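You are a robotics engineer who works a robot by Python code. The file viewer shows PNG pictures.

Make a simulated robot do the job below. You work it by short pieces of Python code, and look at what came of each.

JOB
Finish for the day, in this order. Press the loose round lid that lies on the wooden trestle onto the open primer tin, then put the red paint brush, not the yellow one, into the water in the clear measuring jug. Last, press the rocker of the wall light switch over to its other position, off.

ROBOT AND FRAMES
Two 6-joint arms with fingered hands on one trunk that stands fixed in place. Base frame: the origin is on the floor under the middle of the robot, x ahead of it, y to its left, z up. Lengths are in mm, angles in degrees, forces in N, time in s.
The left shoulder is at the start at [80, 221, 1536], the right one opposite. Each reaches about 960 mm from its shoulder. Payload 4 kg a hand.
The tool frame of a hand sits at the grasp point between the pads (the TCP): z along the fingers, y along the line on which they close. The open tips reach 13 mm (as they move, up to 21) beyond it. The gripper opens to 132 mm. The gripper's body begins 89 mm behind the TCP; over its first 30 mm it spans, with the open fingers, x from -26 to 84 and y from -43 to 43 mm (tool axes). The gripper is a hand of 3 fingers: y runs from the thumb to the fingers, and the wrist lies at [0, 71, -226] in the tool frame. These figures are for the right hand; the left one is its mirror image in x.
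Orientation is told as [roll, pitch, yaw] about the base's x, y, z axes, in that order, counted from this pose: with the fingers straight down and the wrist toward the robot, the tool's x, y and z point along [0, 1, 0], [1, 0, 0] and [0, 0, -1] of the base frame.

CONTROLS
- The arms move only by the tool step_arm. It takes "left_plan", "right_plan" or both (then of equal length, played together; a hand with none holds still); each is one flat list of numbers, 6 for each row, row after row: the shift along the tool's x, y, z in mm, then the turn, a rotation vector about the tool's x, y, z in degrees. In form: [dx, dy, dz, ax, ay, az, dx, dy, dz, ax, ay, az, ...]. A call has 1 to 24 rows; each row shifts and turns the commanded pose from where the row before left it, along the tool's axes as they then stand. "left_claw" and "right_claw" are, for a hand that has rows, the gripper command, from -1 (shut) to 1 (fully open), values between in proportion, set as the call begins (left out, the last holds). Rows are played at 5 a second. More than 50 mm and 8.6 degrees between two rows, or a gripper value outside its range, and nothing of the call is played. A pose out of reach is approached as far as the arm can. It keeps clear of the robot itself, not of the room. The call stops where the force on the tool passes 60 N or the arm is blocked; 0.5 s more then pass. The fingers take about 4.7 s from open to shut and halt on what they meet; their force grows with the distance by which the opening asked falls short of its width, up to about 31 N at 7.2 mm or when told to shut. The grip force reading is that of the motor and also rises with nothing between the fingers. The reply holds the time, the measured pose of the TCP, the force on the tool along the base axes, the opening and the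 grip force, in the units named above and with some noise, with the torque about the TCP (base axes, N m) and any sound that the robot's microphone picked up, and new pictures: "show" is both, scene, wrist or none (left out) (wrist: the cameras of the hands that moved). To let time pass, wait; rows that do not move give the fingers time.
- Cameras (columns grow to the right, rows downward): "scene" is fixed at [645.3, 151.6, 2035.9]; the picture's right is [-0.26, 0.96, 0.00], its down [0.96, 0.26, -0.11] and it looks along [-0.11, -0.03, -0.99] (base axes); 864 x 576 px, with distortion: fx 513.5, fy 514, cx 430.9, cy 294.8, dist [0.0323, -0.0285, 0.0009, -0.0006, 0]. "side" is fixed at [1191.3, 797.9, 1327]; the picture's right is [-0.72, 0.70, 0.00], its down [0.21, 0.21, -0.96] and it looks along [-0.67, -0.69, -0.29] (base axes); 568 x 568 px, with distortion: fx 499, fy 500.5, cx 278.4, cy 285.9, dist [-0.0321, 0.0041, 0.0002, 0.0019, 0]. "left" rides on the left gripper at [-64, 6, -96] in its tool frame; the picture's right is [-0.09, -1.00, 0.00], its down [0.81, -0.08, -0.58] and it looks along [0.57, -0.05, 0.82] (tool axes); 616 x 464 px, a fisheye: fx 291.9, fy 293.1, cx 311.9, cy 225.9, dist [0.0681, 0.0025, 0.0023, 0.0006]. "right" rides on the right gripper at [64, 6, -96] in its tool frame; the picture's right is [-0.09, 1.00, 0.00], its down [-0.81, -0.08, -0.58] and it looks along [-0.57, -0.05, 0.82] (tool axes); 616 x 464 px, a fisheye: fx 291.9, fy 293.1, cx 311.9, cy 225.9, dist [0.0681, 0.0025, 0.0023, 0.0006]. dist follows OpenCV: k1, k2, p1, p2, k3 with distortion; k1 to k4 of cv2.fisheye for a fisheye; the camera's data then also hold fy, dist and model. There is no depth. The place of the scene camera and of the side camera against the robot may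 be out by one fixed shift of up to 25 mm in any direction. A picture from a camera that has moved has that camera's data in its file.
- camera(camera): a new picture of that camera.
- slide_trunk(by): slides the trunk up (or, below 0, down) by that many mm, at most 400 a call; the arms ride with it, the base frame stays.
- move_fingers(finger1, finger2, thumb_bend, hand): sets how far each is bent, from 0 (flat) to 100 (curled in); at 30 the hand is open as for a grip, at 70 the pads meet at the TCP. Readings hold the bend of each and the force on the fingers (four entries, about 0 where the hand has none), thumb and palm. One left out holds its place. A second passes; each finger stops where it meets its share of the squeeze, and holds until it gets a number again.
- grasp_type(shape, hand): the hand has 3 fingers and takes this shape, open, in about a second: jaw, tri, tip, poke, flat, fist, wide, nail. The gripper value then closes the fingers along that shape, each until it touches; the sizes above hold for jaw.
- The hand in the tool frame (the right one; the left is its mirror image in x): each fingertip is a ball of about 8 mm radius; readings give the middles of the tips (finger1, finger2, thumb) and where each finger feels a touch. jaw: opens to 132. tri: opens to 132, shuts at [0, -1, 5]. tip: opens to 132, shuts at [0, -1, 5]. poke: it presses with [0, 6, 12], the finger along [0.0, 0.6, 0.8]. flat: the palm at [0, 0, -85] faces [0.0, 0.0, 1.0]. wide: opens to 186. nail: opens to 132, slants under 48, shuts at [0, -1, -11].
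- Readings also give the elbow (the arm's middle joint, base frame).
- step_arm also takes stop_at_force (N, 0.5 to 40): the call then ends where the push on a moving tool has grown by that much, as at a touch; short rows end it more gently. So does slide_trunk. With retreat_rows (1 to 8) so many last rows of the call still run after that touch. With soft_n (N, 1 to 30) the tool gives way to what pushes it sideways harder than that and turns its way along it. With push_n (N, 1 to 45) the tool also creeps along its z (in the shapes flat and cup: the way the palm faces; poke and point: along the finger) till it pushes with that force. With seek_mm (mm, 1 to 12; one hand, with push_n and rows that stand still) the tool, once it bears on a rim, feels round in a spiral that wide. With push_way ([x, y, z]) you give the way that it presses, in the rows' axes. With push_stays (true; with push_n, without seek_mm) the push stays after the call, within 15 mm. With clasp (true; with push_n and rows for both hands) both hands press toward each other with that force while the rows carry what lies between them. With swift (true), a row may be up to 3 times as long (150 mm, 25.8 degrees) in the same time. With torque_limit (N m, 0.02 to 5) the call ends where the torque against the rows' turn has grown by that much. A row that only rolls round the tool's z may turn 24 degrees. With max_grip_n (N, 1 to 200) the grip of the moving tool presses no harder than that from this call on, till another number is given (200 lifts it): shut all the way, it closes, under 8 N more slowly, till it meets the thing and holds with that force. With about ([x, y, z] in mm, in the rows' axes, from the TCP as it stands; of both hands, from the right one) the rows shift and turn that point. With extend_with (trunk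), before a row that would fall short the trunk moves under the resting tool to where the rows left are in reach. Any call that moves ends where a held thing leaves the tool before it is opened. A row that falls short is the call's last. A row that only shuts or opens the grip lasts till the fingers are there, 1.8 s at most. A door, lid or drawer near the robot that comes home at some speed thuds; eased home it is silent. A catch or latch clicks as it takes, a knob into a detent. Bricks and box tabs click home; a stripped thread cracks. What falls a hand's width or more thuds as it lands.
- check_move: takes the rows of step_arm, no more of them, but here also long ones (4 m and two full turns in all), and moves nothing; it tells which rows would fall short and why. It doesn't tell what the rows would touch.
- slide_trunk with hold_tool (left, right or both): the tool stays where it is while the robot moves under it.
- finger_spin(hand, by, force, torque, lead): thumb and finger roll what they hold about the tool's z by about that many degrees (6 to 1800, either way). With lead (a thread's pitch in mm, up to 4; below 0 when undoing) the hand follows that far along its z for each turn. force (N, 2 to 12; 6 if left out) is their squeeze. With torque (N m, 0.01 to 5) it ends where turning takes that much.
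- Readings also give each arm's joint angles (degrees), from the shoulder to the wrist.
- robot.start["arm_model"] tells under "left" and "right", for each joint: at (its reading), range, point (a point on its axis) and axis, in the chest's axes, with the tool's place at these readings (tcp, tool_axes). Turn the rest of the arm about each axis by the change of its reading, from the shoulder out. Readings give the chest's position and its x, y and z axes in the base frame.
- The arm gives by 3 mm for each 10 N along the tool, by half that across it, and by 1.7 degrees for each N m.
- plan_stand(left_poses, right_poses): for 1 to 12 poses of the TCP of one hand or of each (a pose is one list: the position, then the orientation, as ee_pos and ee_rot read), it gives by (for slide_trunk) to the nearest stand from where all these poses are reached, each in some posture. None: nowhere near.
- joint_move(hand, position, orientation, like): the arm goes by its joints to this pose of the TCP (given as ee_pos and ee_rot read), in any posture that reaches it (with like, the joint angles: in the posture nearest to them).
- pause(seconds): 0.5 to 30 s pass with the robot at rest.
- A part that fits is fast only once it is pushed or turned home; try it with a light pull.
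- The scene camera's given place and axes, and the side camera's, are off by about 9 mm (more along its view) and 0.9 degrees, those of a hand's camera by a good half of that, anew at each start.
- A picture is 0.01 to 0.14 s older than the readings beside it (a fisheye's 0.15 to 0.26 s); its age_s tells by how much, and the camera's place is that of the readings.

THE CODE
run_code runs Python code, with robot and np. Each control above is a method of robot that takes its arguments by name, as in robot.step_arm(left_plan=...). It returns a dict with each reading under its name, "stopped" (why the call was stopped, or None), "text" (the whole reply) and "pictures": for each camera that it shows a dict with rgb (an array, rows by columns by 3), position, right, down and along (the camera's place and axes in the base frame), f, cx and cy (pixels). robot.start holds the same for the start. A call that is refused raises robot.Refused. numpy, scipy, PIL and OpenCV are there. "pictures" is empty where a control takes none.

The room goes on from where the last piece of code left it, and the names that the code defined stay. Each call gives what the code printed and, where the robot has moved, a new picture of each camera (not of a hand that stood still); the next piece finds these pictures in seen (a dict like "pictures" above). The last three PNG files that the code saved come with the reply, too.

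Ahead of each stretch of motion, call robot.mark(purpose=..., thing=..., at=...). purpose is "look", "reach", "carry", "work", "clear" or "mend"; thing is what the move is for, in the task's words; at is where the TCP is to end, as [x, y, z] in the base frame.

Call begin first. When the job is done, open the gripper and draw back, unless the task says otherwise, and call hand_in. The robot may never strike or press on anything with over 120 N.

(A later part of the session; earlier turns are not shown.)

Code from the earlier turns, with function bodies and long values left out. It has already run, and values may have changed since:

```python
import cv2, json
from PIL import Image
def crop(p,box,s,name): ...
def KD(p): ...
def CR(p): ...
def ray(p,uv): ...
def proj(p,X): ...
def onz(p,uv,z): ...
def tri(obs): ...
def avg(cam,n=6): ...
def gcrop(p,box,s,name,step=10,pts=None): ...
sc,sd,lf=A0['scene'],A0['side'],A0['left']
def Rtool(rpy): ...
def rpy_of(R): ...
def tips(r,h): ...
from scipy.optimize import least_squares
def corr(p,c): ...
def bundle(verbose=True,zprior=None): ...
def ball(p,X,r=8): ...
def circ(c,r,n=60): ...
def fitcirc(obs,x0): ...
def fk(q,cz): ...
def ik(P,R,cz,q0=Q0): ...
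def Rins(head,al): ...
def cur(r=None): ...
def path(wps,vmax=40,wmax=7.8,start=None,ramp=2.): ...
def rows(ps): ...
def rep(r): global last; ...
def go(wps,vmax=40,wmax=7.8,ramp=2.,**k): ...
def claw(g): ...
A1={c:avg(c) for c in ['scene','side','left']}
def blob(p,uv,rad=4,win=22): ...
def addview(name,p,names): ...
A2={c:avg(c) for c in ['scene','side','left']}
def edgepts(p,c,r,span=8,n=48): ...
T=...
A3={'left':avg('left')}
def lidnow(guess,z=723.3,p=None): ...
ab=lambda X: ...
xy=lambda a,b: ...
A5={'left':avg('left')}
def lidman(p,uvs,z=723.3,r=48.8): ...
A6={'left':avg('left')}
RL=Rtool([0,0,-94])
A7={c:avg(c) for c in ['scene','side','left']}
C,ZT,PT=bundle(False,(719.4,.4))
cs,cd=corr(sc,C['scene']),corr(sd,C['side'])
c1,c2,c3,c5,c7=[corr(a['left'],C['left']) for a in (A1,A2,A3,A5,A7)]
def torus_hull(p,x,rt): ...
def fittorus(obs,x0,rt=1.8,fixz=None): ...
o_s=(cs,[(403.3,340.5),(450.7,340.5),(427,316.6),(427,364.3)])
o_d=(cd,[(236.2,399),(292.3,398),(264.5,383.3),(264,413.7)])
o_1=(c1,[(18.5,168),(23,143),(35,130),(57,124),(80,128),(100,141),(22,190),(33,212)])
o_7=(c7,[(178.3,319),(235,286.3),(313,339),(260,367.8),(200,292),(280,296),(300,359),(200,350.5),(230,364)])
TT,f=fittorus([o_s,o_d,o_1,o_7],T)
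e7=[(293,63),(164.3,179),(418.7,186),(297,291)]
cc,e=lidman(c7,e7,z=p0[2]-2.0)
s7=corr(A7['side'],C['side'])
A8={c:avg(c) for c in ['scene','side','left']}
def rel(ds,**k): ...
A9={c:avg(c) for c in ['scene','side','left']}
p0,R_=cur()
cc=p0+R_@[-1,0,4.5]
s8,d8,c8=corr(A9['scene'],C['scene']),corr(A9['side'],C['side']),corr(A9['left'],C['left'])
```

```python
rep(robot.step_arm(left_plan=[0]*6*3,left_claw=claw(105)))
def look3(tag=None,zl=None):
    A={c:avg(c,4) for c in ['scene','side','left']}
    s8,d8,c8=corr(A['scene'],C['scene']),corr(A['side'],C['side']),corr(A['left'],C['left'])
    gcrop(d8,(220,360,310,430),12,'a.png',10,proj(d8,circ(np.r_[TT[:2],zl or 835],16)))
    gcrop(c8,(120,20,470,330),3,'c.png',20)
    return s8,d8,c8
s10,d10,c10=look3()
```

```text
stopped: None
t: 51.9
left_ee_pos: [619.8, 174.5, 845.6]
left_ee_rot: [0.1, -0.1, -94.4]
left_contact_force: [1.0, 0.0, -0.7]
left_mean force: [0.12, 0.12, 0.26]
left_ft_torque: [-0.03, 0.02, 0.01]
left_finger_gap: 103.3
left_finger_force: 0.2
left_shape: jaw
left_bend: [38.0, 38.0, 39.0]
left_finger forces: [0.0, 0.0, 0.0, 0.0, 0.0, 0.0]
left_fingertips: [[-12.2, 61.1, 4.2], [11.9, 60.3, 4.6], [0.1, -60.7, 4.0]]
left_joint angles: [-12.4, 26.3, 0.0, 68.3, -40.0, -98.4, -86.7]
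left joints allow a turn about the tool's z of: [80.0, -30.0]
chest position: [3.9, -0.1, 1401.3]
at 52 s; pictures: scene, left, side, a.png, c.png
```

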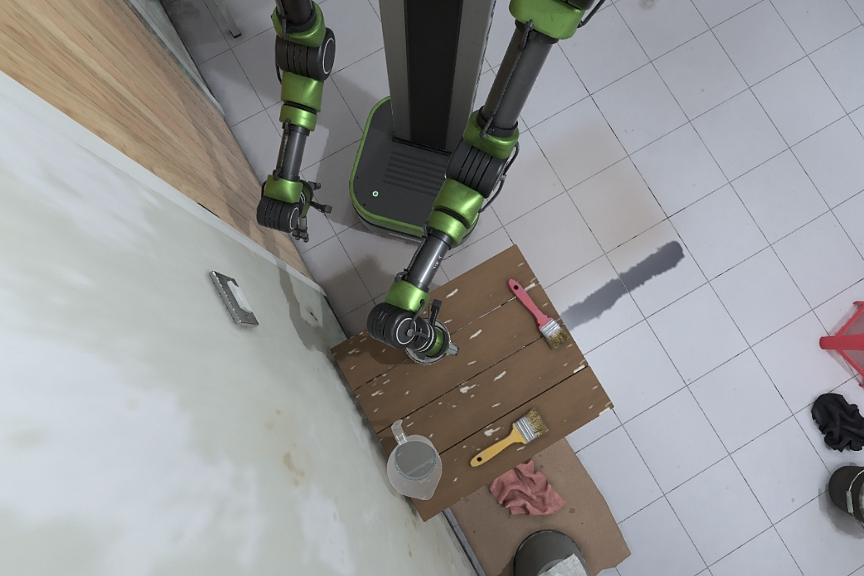

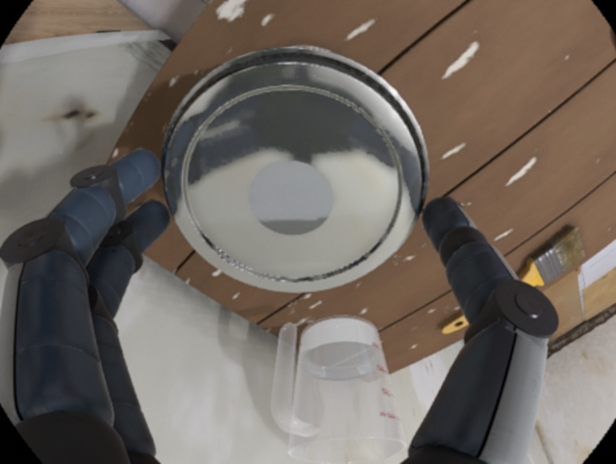

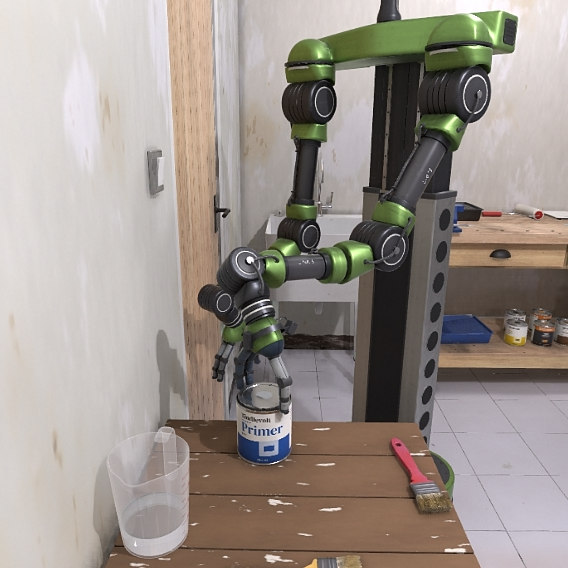

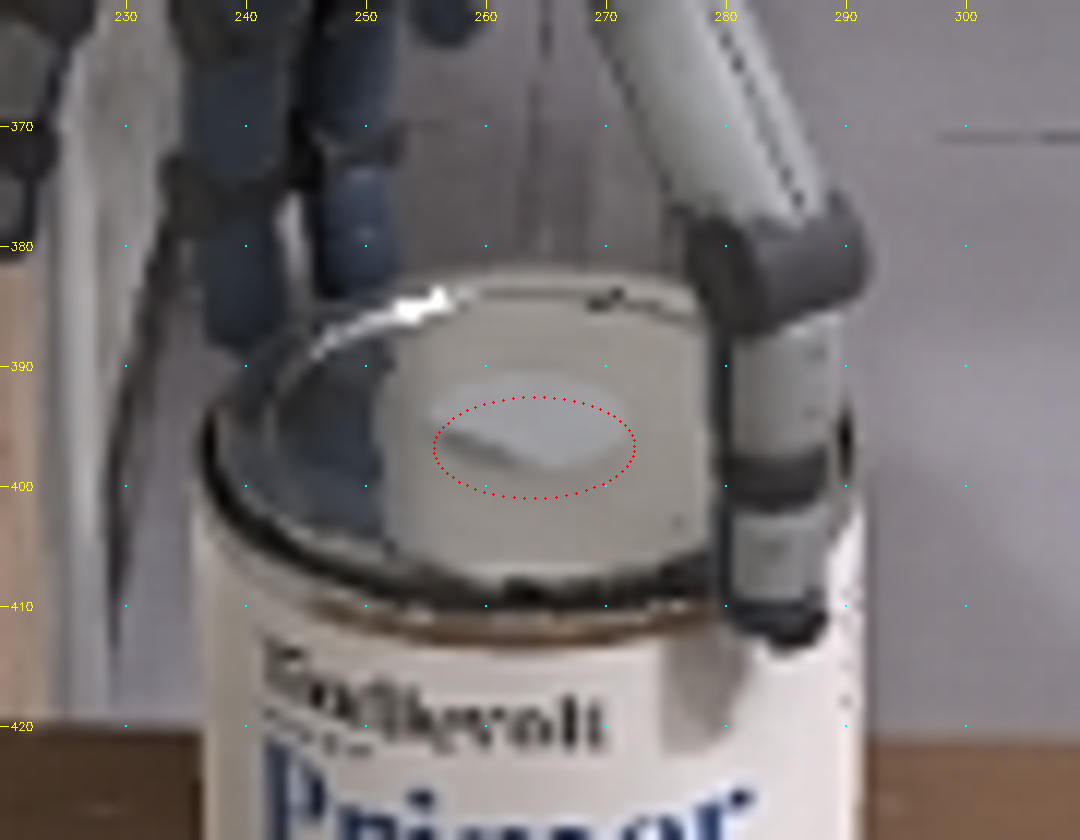

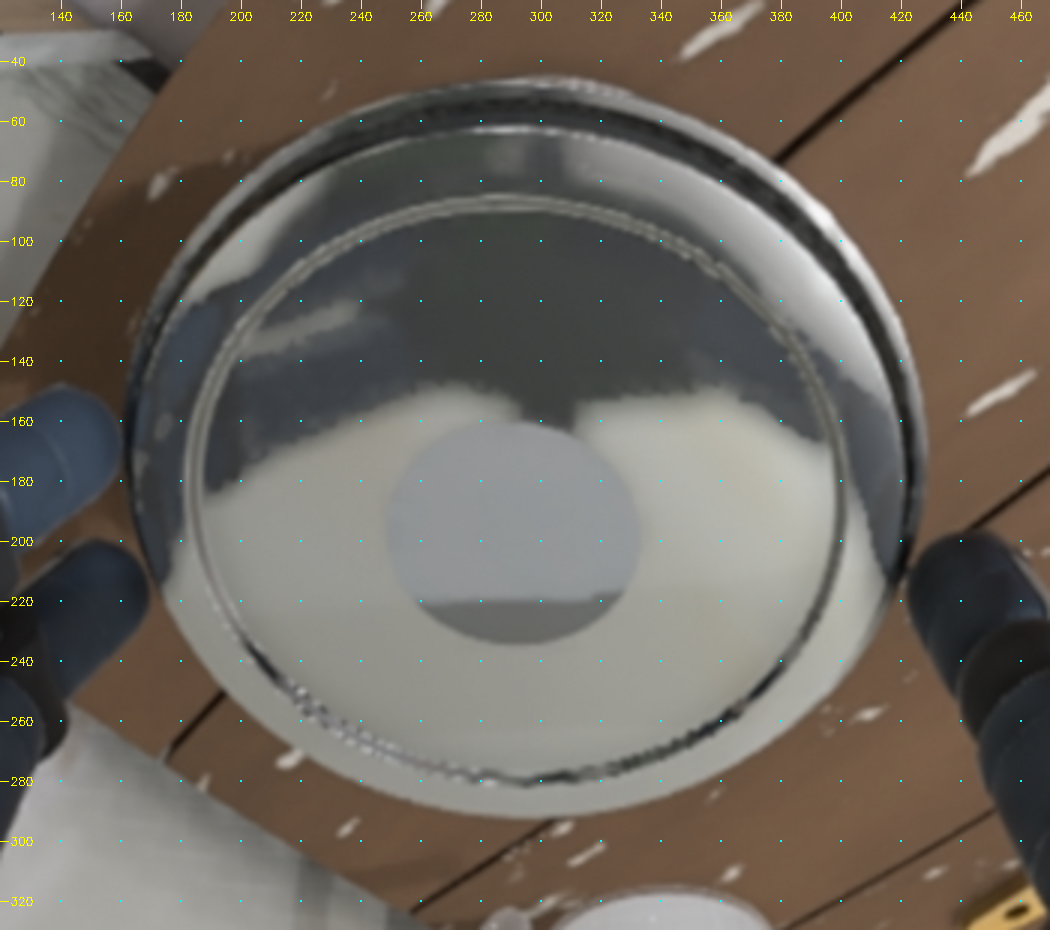

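```python
robot.mark(purpose='work',thing='lid on the primer tin',at=[618.5,173,848])
rel([[0,0,5],[0,0,7],[-.5,-1,5]])
rel([[-.5,-.7,0],[0,0,0],[0,0,0]],left_claw=-1,max_grip_n=200)
```

```text
stopped: None
t: 53.0
left_ee_pos: [619.1, 174.1, 859.8]
left_ee_rot: [0.1, -0.1, -94.4]
left_contact_force: [0.7, 0.0, -0.6]
left_ft_torque: [0.05, 0.02, 0.01]
left_finger_gap: 103.3
left_finger_force: 0.1
left_shape: jaw
left_bend: [38.0, 38.0, 39.0]
left_finger forces: [0.0, 0.0, 0.0, 0.1, 0.0, 0.0]
left_fingertips: [[-12.2, 61.1, 4.2], [11.9, 60.3, 4.6], [0.1, -60.7, 4.0]]
left_joint angles: [-12.4, 26.2, 0.0, 71.1, -40.2, -100.4, -88.5]
left joints allow a turn about the tool's z of: [80.0, -30.0]
chest position: [4.0, -0.1, 1401.3]
stopped: None
t: 57.9
left_ee_pos: [618.0, 172.8, 860.0]
left_ee_rot: [0.1, -0.1, -94.4]
left_contact_force: [0.6, -0.1, 0.4]
left_mean force: [0.05, -0.35, 0.18]
left_ft_torque: [-0.03, 0.03, 0.02]
left_finger_gap: 0.1
left_finger_force: 2.5
left_shape: jaw
left_bend: [72.0, 73.0, 75.0]
left_finger forces: [0.0, 0.1, 0.0, 0.0, 0.1, 0.0]
left_fingertips: [[-12.1, 3.0, 2.3], [11.5, 2.6, 4.0], [0.4, -0.9, -0.8]]
left_joint angles: [-12.5, 26.0, 0.0, 71.4, -40.3, -100.6, -88.5]
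left joints allow a turn about the tool's z of: [80.0, -30.0]
chest position: [3.9, -0.0, 1401.3]
at 58 s; pictures: scene, left, side
```

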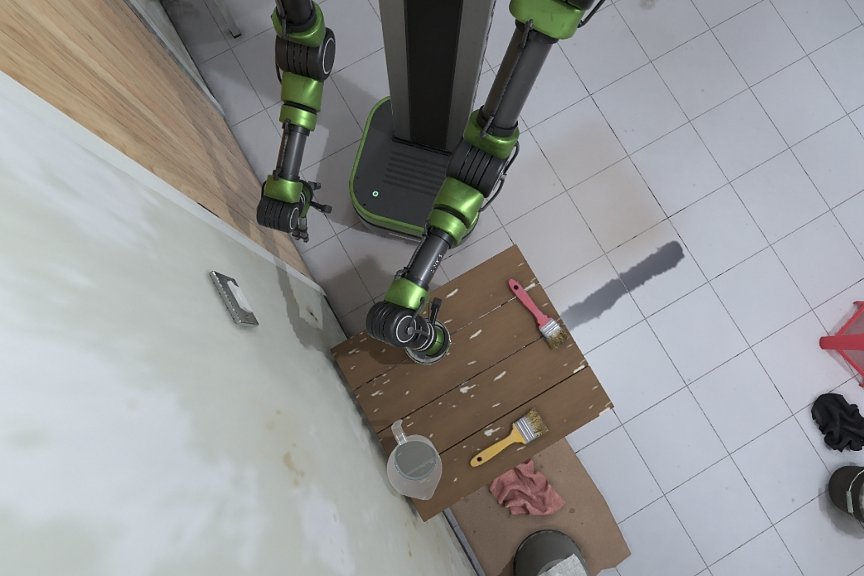

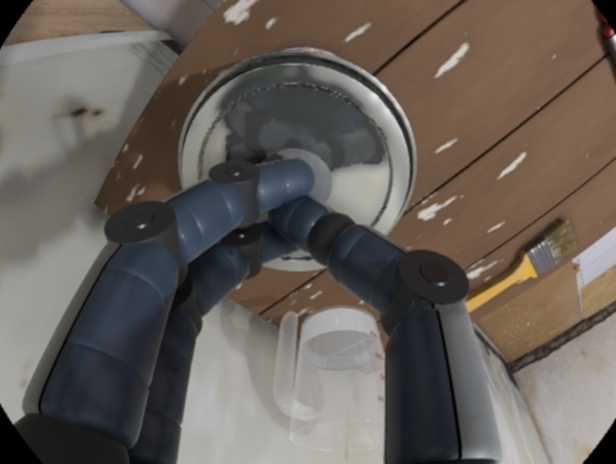

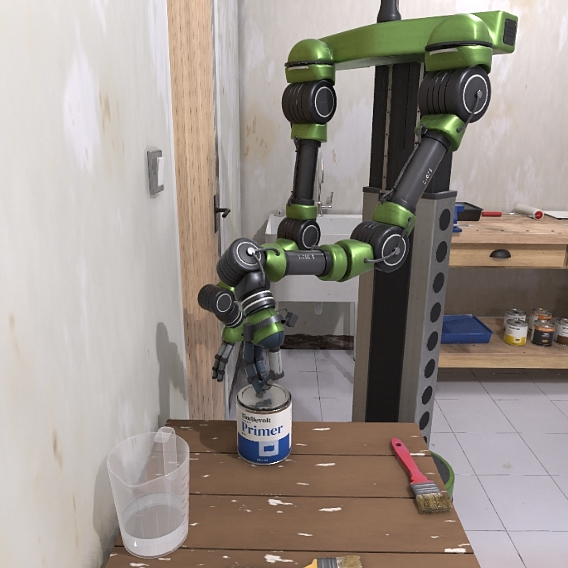

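```python
rel([[0,3,-2.5]]+[[0,0,-2]]*14,stop_at_force=35)
s11,d11,c11=look3()
```

```text
stopped: stopped in row 15 (left hand): the force on the tool changed by as much as was asked; the commanded pose now lies on the row's line, as far along as the tool got
t: 61.8
left_ee_pos: [621.6, 172.2, 848.2]
left_ee_rot: [0.4, 0.2, -94.4]
left_contact_force: [-3.2, -0.7, 9.2]
left_ft_torque: [0.06, 0.03, 0.02]
left_finger_gap: 5.2
left_finger_force: 31.4
left_shape: jaw
left_bend: [75.0, 75.0, 84.0]
left_finger forces: [0.0, 0.0, 0.0, 0.0, 0.0, 0.0]
left_fingertips: [[-12.6, -2.9, -0.7], [11.9, -2.9, -0.8], [0.6, -3.1, -2.0]]
left_joint angles: [-12.7, 26.6, 0.0, 68.4, -40.3, -98.7, -86.6]
left joints allow a turn about the tool's z of: [80.0, -30.0]
chest position: [1.0, -0.3, 1401.3]
heard: snap
stopped in row 15 (left hand): the force on the tool changed by as much as was asked; the commanded pose now lies on the row's line, as far along as the tool got
at 62 s; pictures: scene, left, side, a.png, c.png
```

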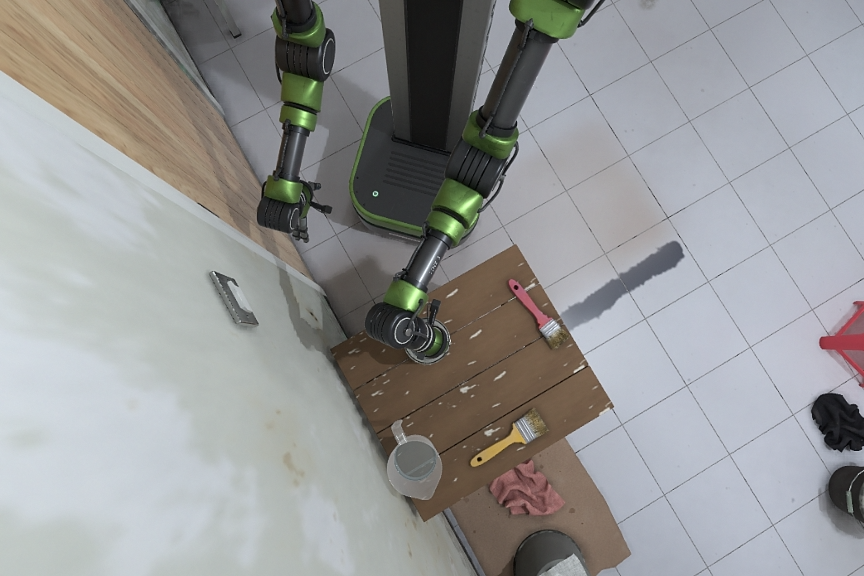

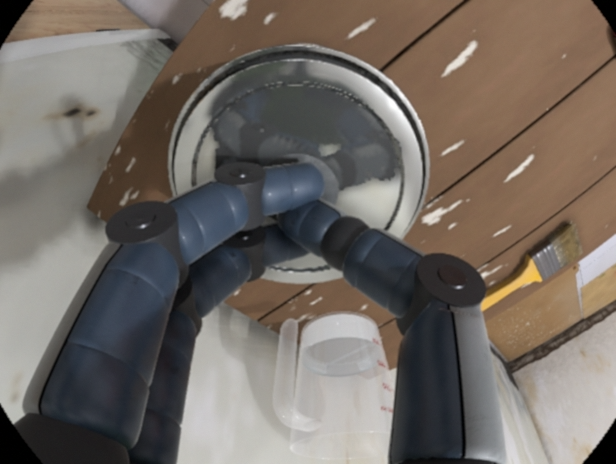

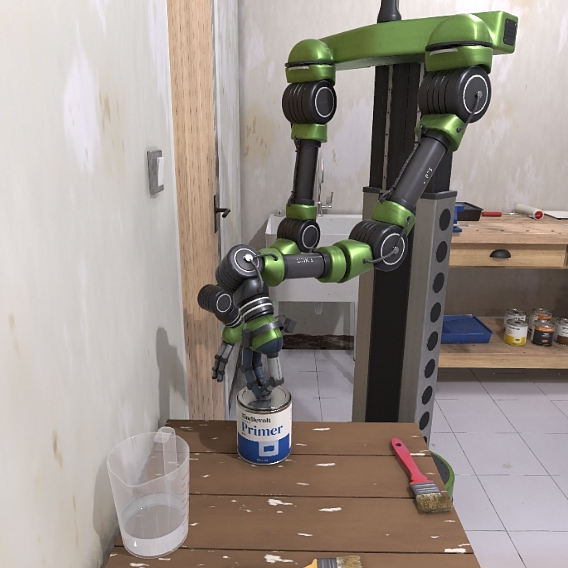

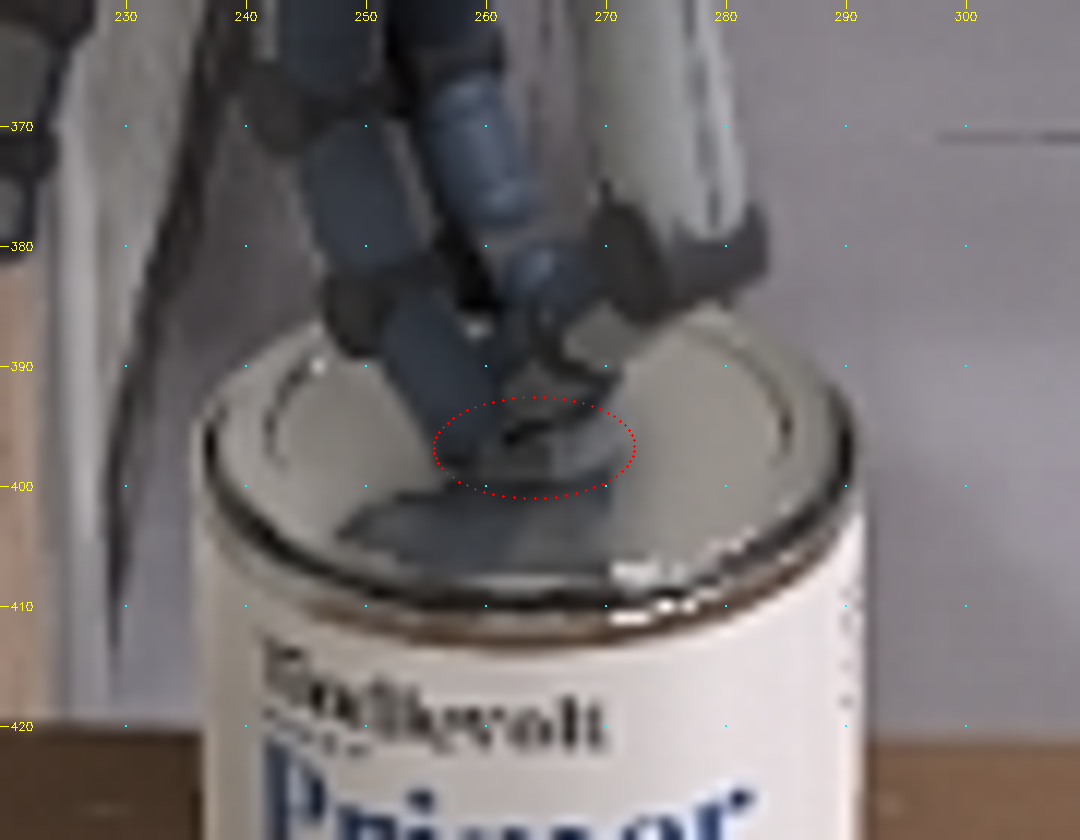

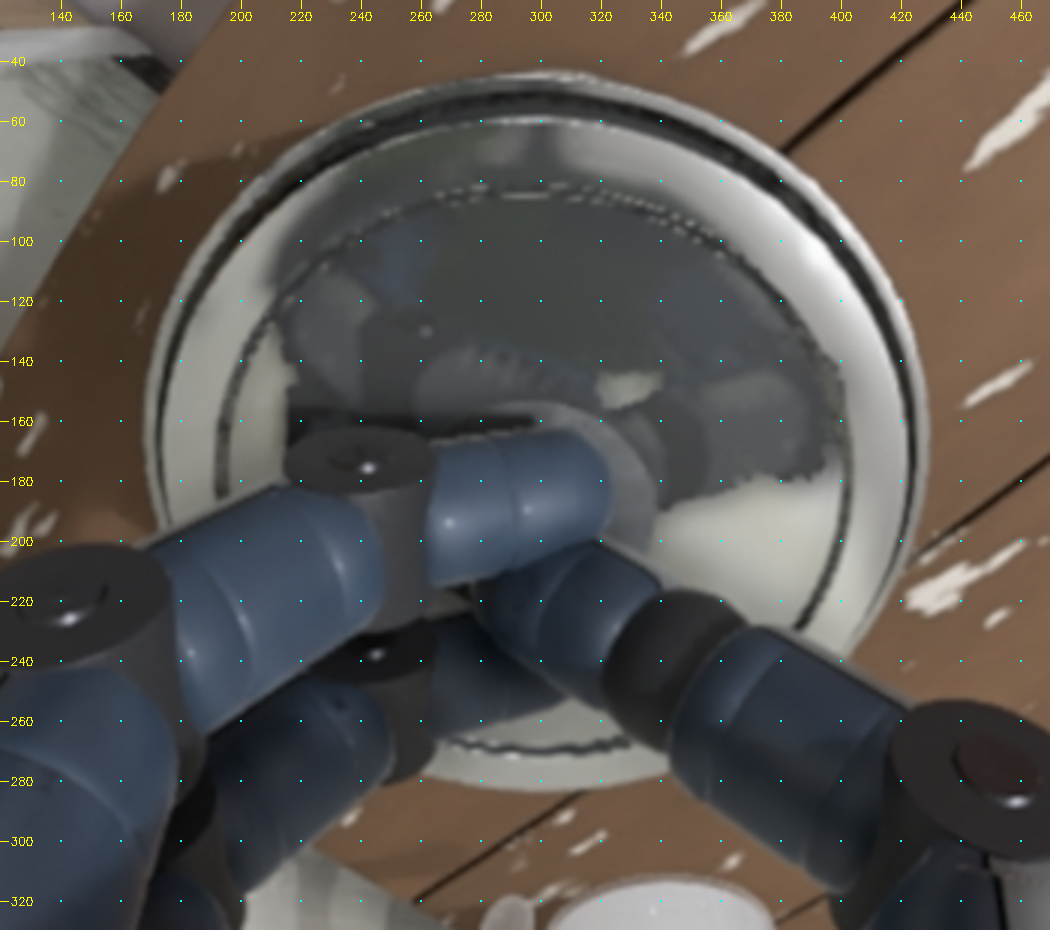

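```python
rep(robot.step_arm(left_plan=[0]*6*7,push_n=42))
s12,d12,c12=look3()
ims=[np.array(Image.fromarray(d['rgb']).crop((228,375,300,425)).resize((576,400),Image.BICUBIC)) for d in (d10,d11,d12)]
Image.fromarray(np.hstack(ims)).save('b.png')
for d in (d10,d11,d12): print(d['rgb'][403:416,256:268].mean((1,2)).round())
```

```text
stopped: None
t: 63.3
left_ee_pos: [621.6, 171.1, 846.7]
left_ee_rot: [0.9, 0.6, -94.2]
left_contact_force: [-10.9, 0.1, 42.1]
left_mean force: [-7.32, -0.92, 30.99]
left_ft_torque: [0.23, 0.21, 0.08]
left_finger_gap: 5.6
left_finger_force: 31.0
left_shape: jaw
left_bend: [76.0, 76.0, 85.0]
left_finger forces: [24.5, 0.1, 0.0, 0.0, 38.1, 0.0]
left_fingertips: [[-11.5, -3.6, -1.0], [11.6, -3.6, 0.1], [-0.5, -2.9, -3.3]]
left_touch: [[-10.9, -4.9, 4.3], -, [-1.3, -3.0, 2.7]]
left_joint angles: [-12.7, 27.2, 0.0, 66.6, -40.6, -97.8, -85.7]
left joints allow a turn about the tool's z of: [80.0, -50.0]
chest position: [-5.5, -1.5, 1401.1]
[142. 142. 144. 144. 150.  85.  40.  36.  93.  92.  66. 152. 182.]
[ 67.  71.  75.  75.  74. 115.  54.  28.  98. 100.  65. 143. 184.]
[ 68.  73.  76.  75.  69. 123.  65.  29.  98. 102.  65. 140. 185.]
at 63 s; pictures: scene, side, a.png, c.png, b.png
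```

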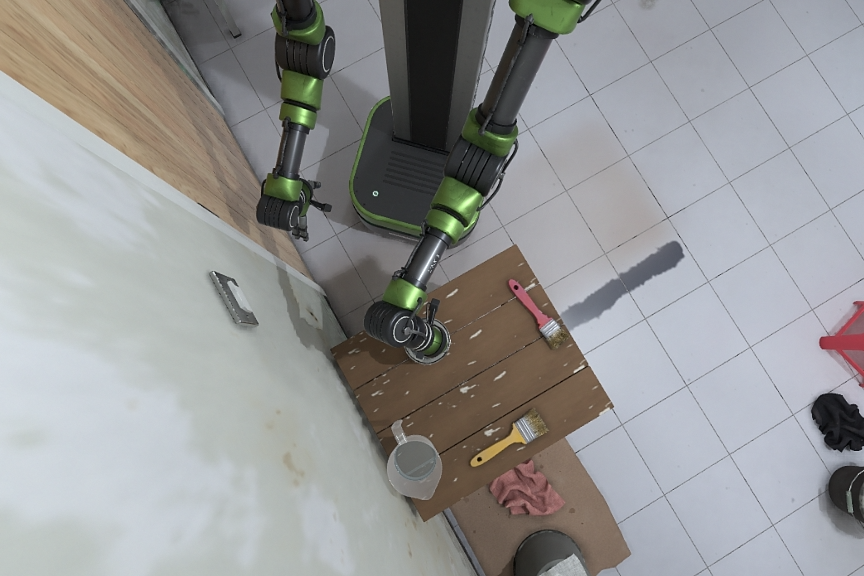

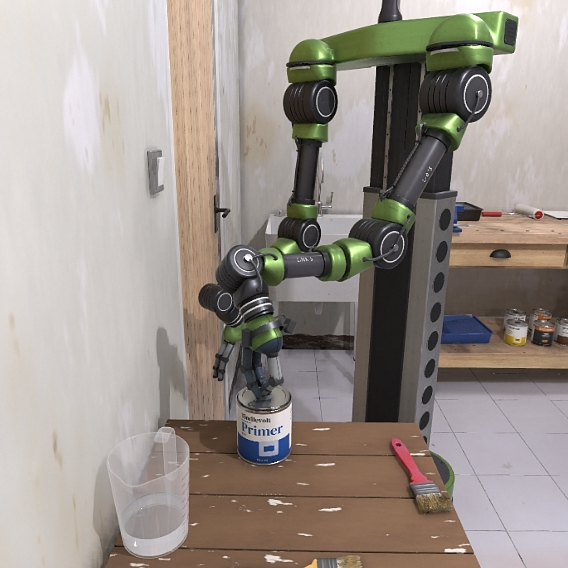

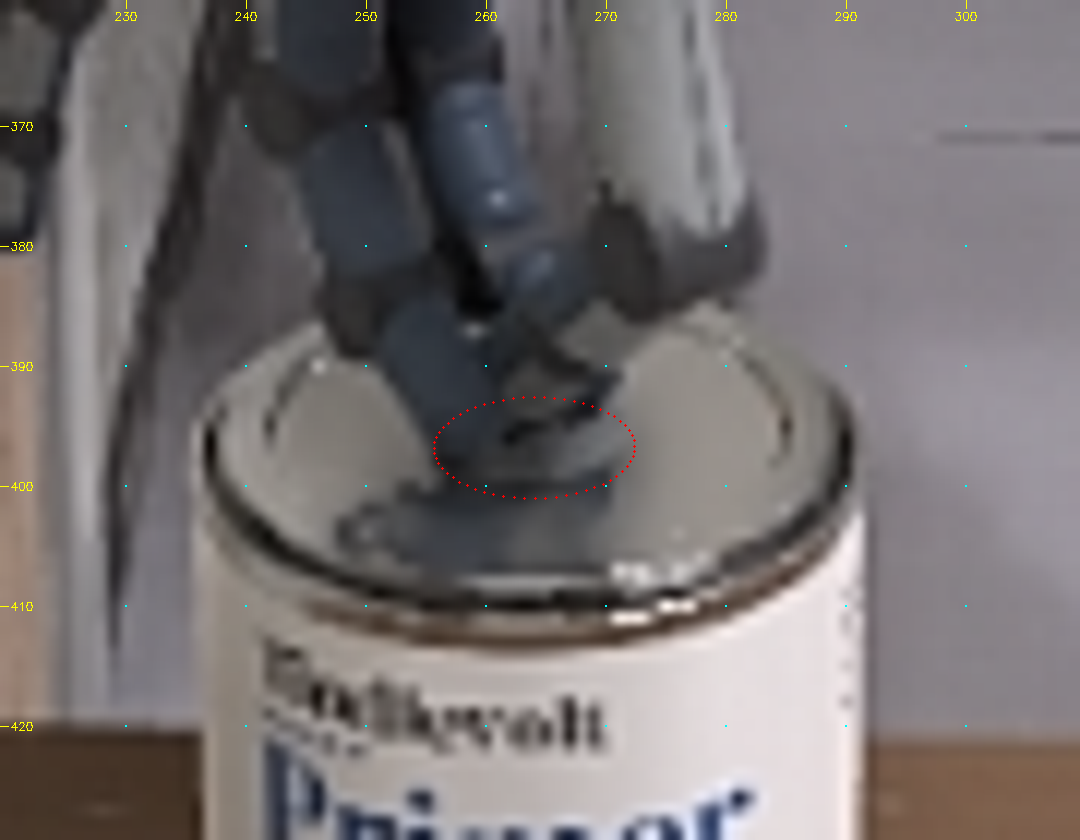

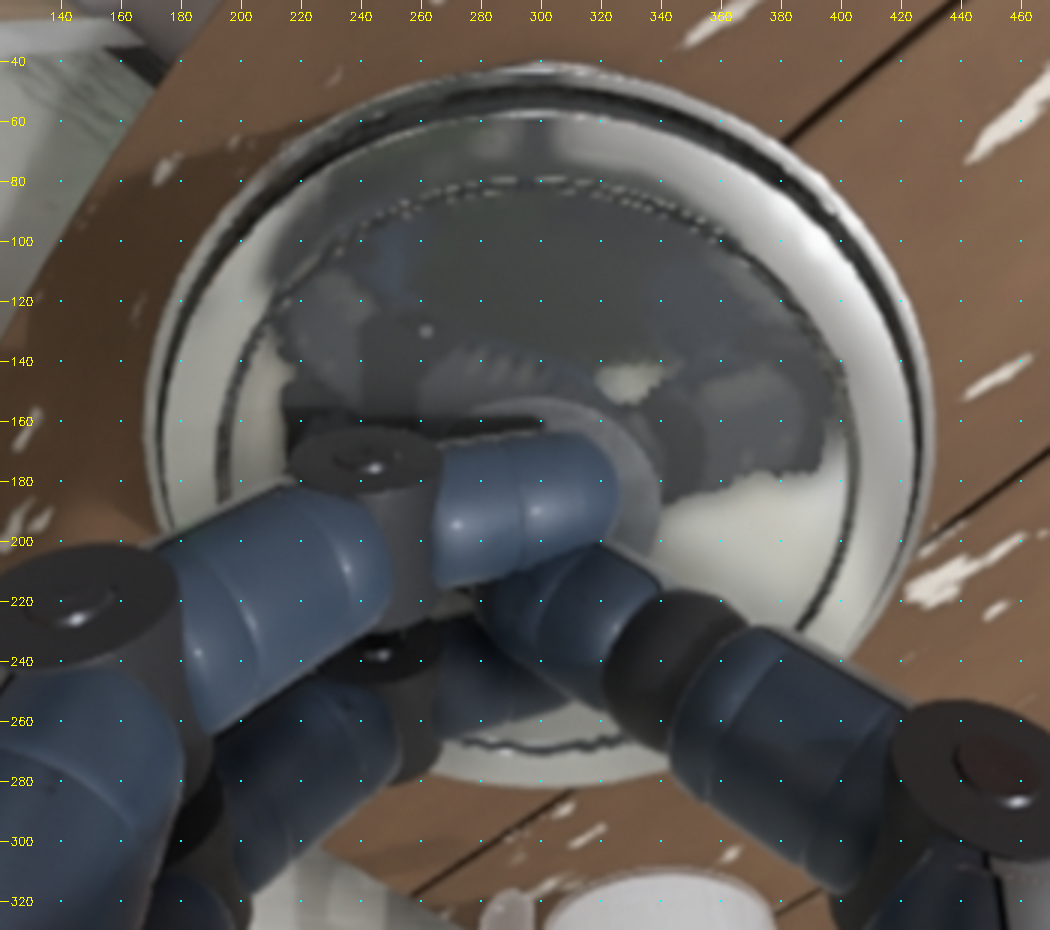

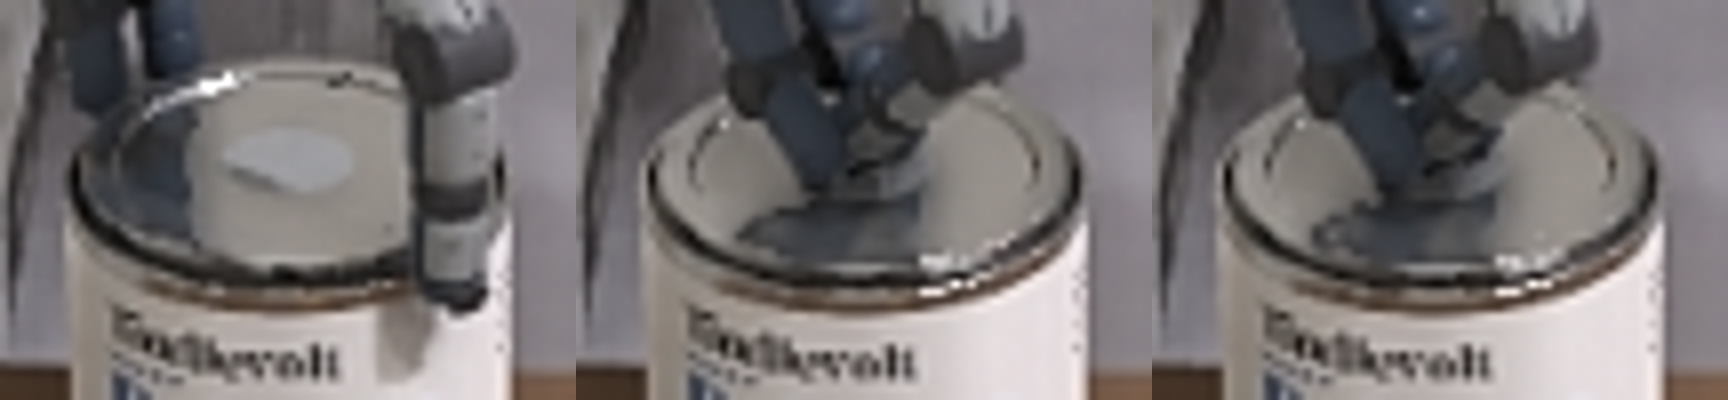

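```python
robot.mark(purpose='work',thing='lid on the primer tin',at=[619.5,175,845.5])
rel([[0,0,8],[0,0,12],[0,0,12],[0,0,8]])
if cur()[0][2]>856:
    go([([619.5,175,860],Rtool([0,0,-94.3]))],vmax=5,ramp=1,left_claw=claw(107))
```

```text
stopped: stopped in row 4 (left hand): the held thing left the tool; the commanded pose is now the measured one
t: 64.5
left_ee_pos: [619.9, 174.4, 866.5]
left_ee_rot: [0.6, 0.2, -94.4]
left_contact_force: [-0.1, 0.4, -0.5]
left_ft_torque: [0.0, -0.02, 0.0]
left_finger_gap: 1.7
left_finger_force: 30.9
left_shape: jaw
left_bend: [75.0, 75.0, 82.0]
left_finger forces: [0.1, 0.0, 0.0, 0.0, 0.1, 0.0]
left_fingertips: [[-12.3, -2.6, 1.3], [12.4, -2.8, 1.4], [0.2, -2.6, -1.7]]
left_joint angles: [-12.5, 26.2, 0.0, 72.1, -40.7, -101.0, -88.9]
left joints allow a turn about the tool's z of: [80.0, -30.0]
chest position: [2.1, 0.2, 1401.7]
stopped in row 4 (left hand): the held thing left the tool; the commanded pose is now the measured one
rows 3
stopped: None
t: 65.6
left_ee_pos: [621.8, 174.5, 859.6]
left_ee_rot: [-0.1, 0.0, -94.5]
left_contact_force: [0.2, -0.3, 0.3]
left_ft_torque: [0.01, 0.04, -0.01]
left_finger_gap: 106.5
left_finger_force: 0.1
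left_shape: jaw
left_bend: [38.0, 38.0, 38.0]
left_finger forces: [0.0, 0.0, 0.1, 0.1, 0.0, 0.1]
left_fingertips: [[-12.0, 61.3, 5.1], [11.9, 61.9, 5.5], [0.2, -63.3, 4.1]]
left_joint angles: [-12.3, 26.4, 0.0, 70.8, -40.3, -100.5, -88.6]
left joints allow a turn about the tool's z of: [80.0, -30.0]
chest position: [4.1, -1.3, 1400.4]
at 66 s; pictures: scene, left, side
```

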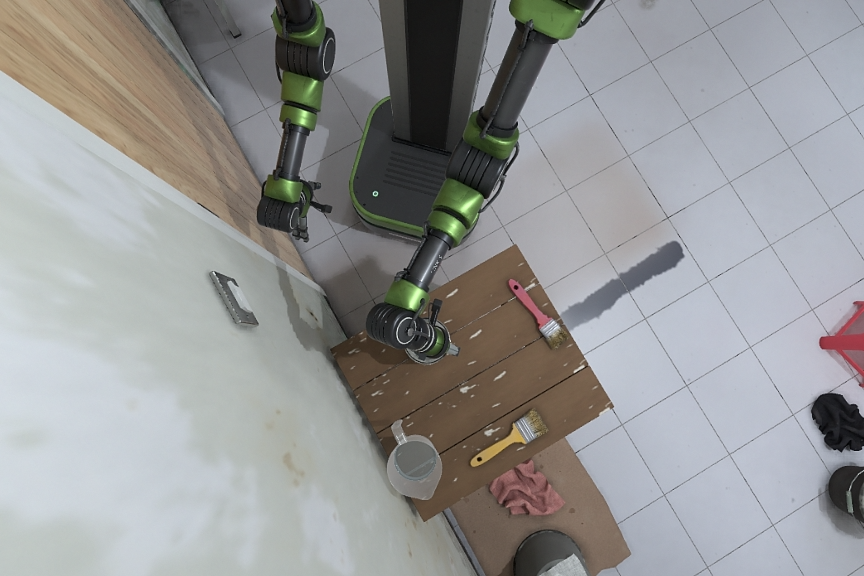

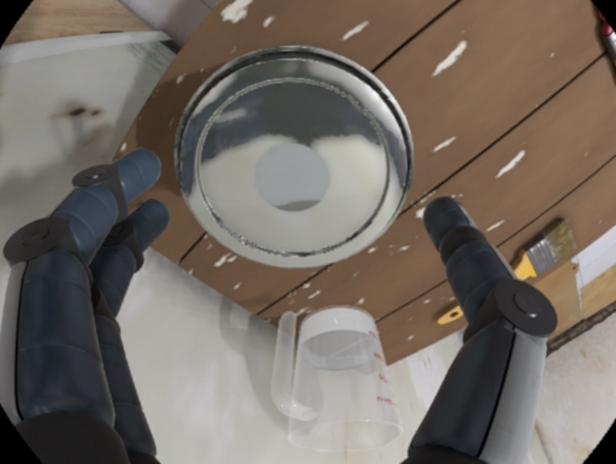

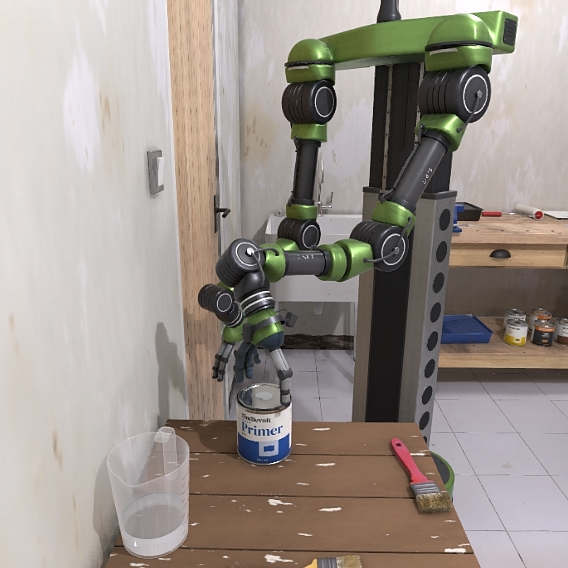

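```python
d13=avg('side')
go([([619.6,174.8,845.2],Rtool([0,0,-94.4]))],vmax=6,ramp=1)
rep(robot.step_arm(left_plan=[0]*6*4,left_claw=claw(91),max_grip_n=8))
l_a=avg('left',3)
rel([[0,0,1],[0,0,1],[0,0,1],[0,0,0],[0,0,0],[0,0,0]])
l_b=avg('left',3); d14=avg('side')
ims=[np.array(Image.fromarray(d['rgb']).crop((228,375,300,470)).resize((576,760),Image.BICUBIC)) for d in (d10,d13,d14)]
Image.fromarray(np.hstack(ims)).save('b.png')
ims=[np.array(Image.fromarray(d['rgb']).crop((130,30,460,310)).resize((825,700),Image.BICUBIC)) for d in (l_a,l_b)]
Image.fromarray(np.hstack(ims)).save('a.png')
```

```text
rows 4
stopped: None
t: 66.8
left_ee_pos: [619.4, 175.7, 845.6]
left_ee_rot: [-0.1, 0.0, -94.5]
left_contact_force: [-0.1, 0.8, -0.4]
left_ft_torque: [0.01, -0.01, 0.03]
left_finger_gap: 106.5
left_finger_force: 0.0
left_shape: jaw
left_bend: [38.0, 38.0, 37.0]
left_finger forces: [0.0, 0.0, 0.0, 0.0, 0.0, 0.0]
left_fingertips: [[-12.0, 61.3, 5.1], [12.4, 61.0, 4.2], [0.2, -63.3, 4.1]]
left_joint angles: [-12.3, 26.2, 0.0, 68.8, -40.1, -98.8, -87.1]
left joints allow a turn about the tool's z of: [80.0, -30.0]
chest position: [4.0, -1.3, 1400.4]
stopped: None
t: 68.4
left_ee_pos: [619.9, 174.2, 846.8]
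left_ee_rot: [0.0, -0.1, -94.5]
left_contact_force: [0.6, -0.9, 1.0]
left_mean force: [0.01, -0.76, 0.7]
left_ft_torque: [-0.06, 0.0, -0.02]
left_finger_gap: 98.2
left_finger_force: 7.9
left_shape: jaw
left_bend: [40.0, 40.0, 40.0]
left_finger forces: [4.0, 3.8, 0.0, 0.0, 6.5, 0.0]
left_fingertips: [[-11.7, 57.1, 4.9], [12.2, 56.8, 4.6], [-0.7, -57.1, 4.5]]
left_touch: [[-11.2, 51.1, 6.7], [10.2, 51.5, 6.4], [-0.8, -51.0, 6.3]]
left_joint angles: [-12.4, 26.2, 0.0, 68.8, -40.1, -98.8, -87.2]
left joints allow a turn about the tool's z of: [80.0, -30.0]
chest position: [3.9, -1.6, 1400.5]
stopped: None
t: 69.8
left_ee_pos: [619.1, 174.5, 849.8]
left_ee_rot: [0.0, 0.0, -94.5]
left_contact_force: [0.7, -1.7, 0.4]
left_mean force: [0.81, -1.65, 0.54]
left_ft_torque: [-0.04, -0.04, -0.01]
left_finger_gap: 99.1
left_finger_force: 5.1
left_shape: jaw
left_bend: [41.0, 41.0, 40.0]
left_finger forces: [2.0, 2.0, 0.0, 0.0, 2.5, 0.0]
left_fingertips: [[-12.0, 55.4, 6.5], [12.2, 56.4, 6.2], [0.1, -57.2, 4.7]]
left_touch: [[-10.8, 50.7, 10.0], [9.8, 50.8, 10.2], [-1.0, -50.9, 8.7]]
left_joint angles: [-12.4, 26.1, 0.0, 69.4, -40.1, -99.2, -87.4]
left joints allow a turn about the tool's z of: [80.0, -30.0]
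chest position: [4.0, -1.6, 1400.5]
at 70 s; pictures: scene, left, side, b.png, a.png
```

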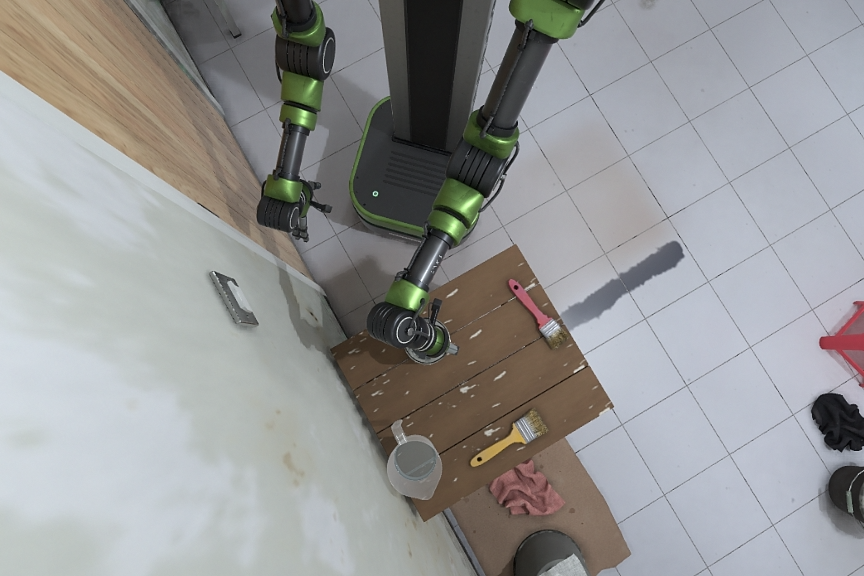

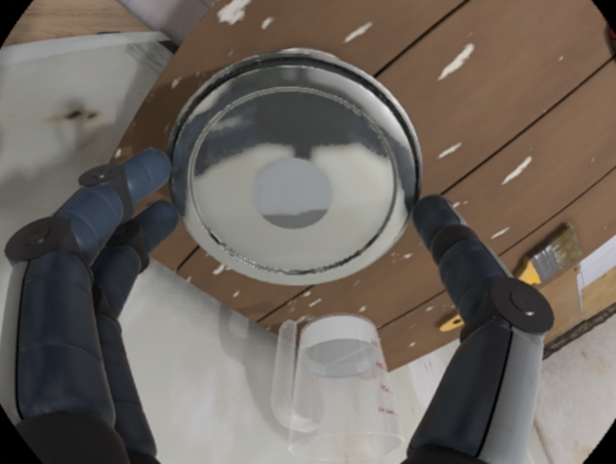

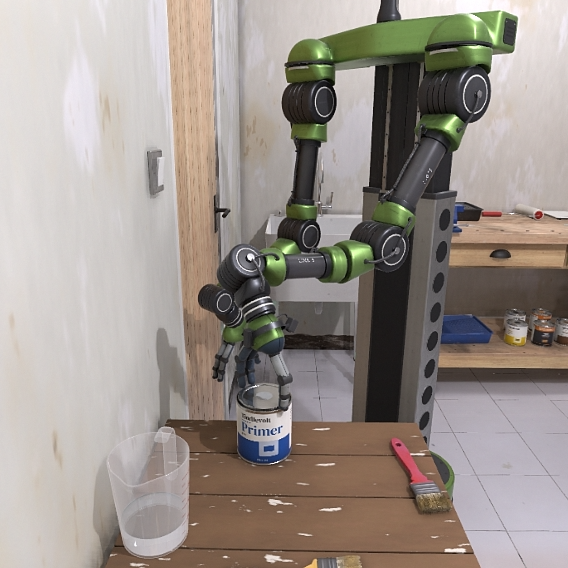

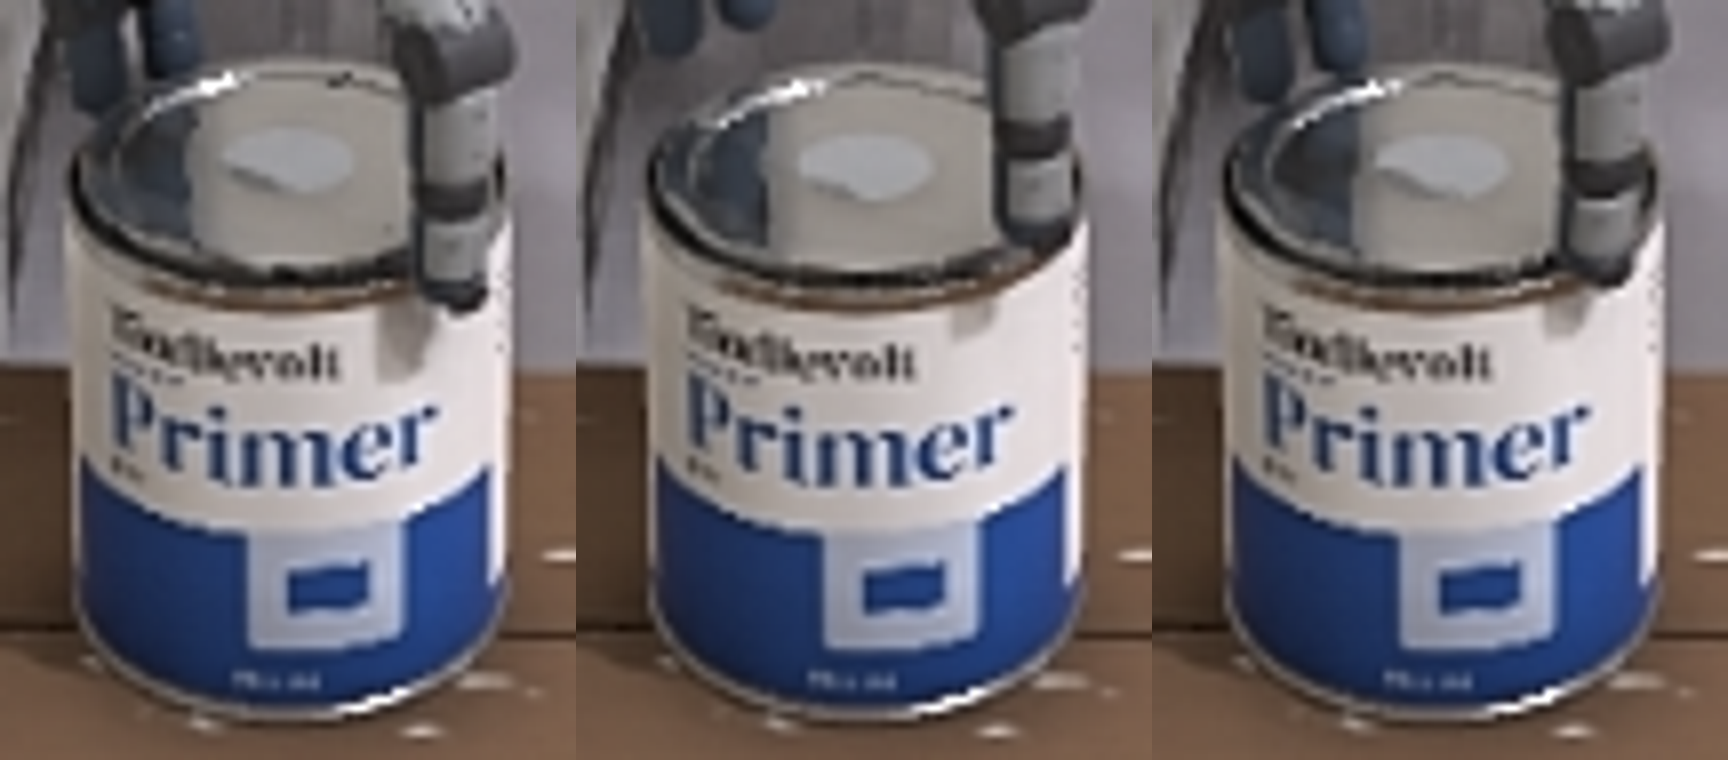

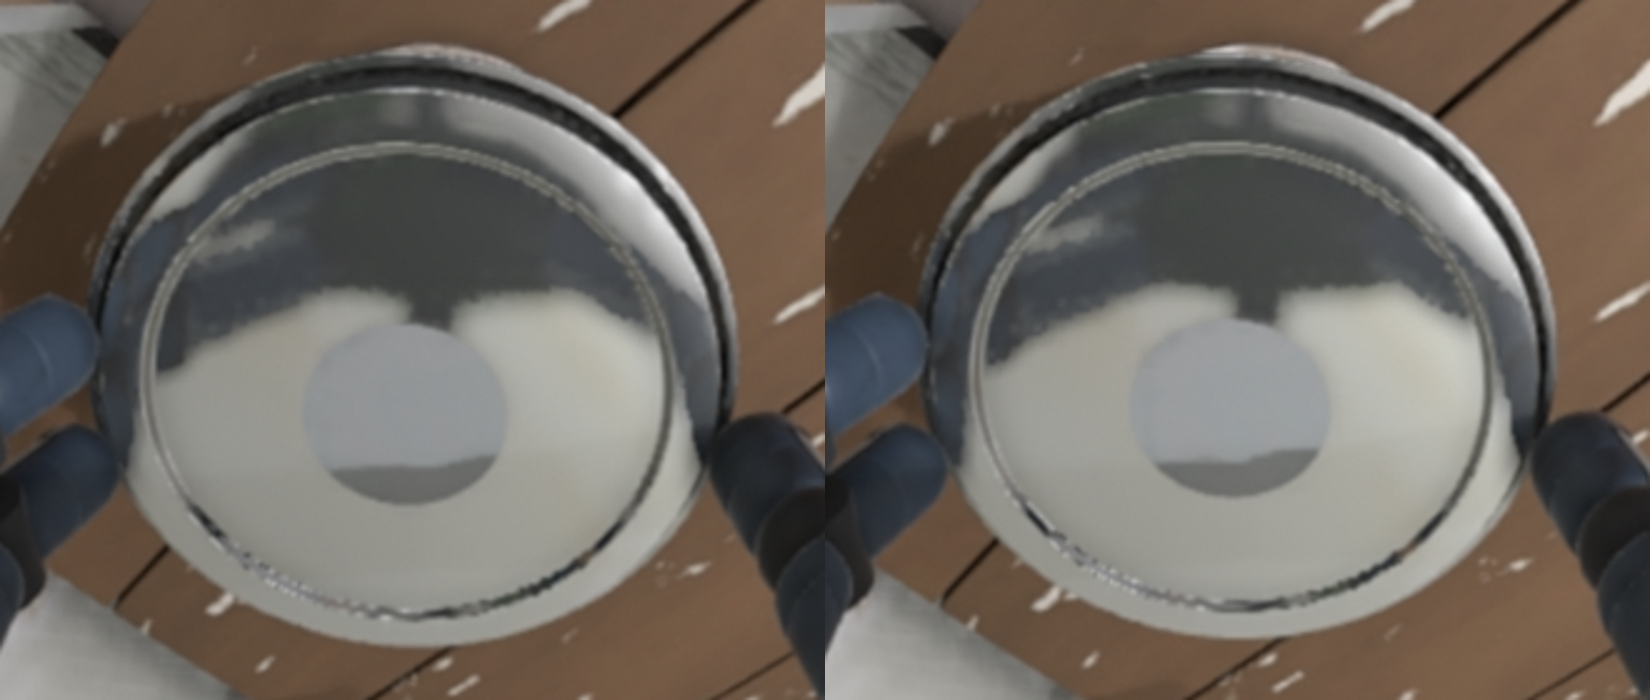

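```python
s14=corr(avg('scene'),C['scene']);d14=corr(d14,C['side'])
c6=corr(A6['left'],C['left']);c8=corr(A8['left'],C['left'])
print('hole',tri([(s14,(515.6,287)),(d14,(398,444.2)),(c7,(477,67.3)),(c6,(269,313.7))]))
gcrop(c5,(400,0,616,300),4,'a.png',20)
gcrop(c6,(220,255,370,435),6,'b.png',10)
gcrop(c8,(260,295,420,464),6,'c.png',10)
```

```text
hole (array([424.8, 357.7, 729.2]), [0.2, 0.6, 1.9, 2.0])
at 70 s; pictures: a.png, b.png, c.png
```

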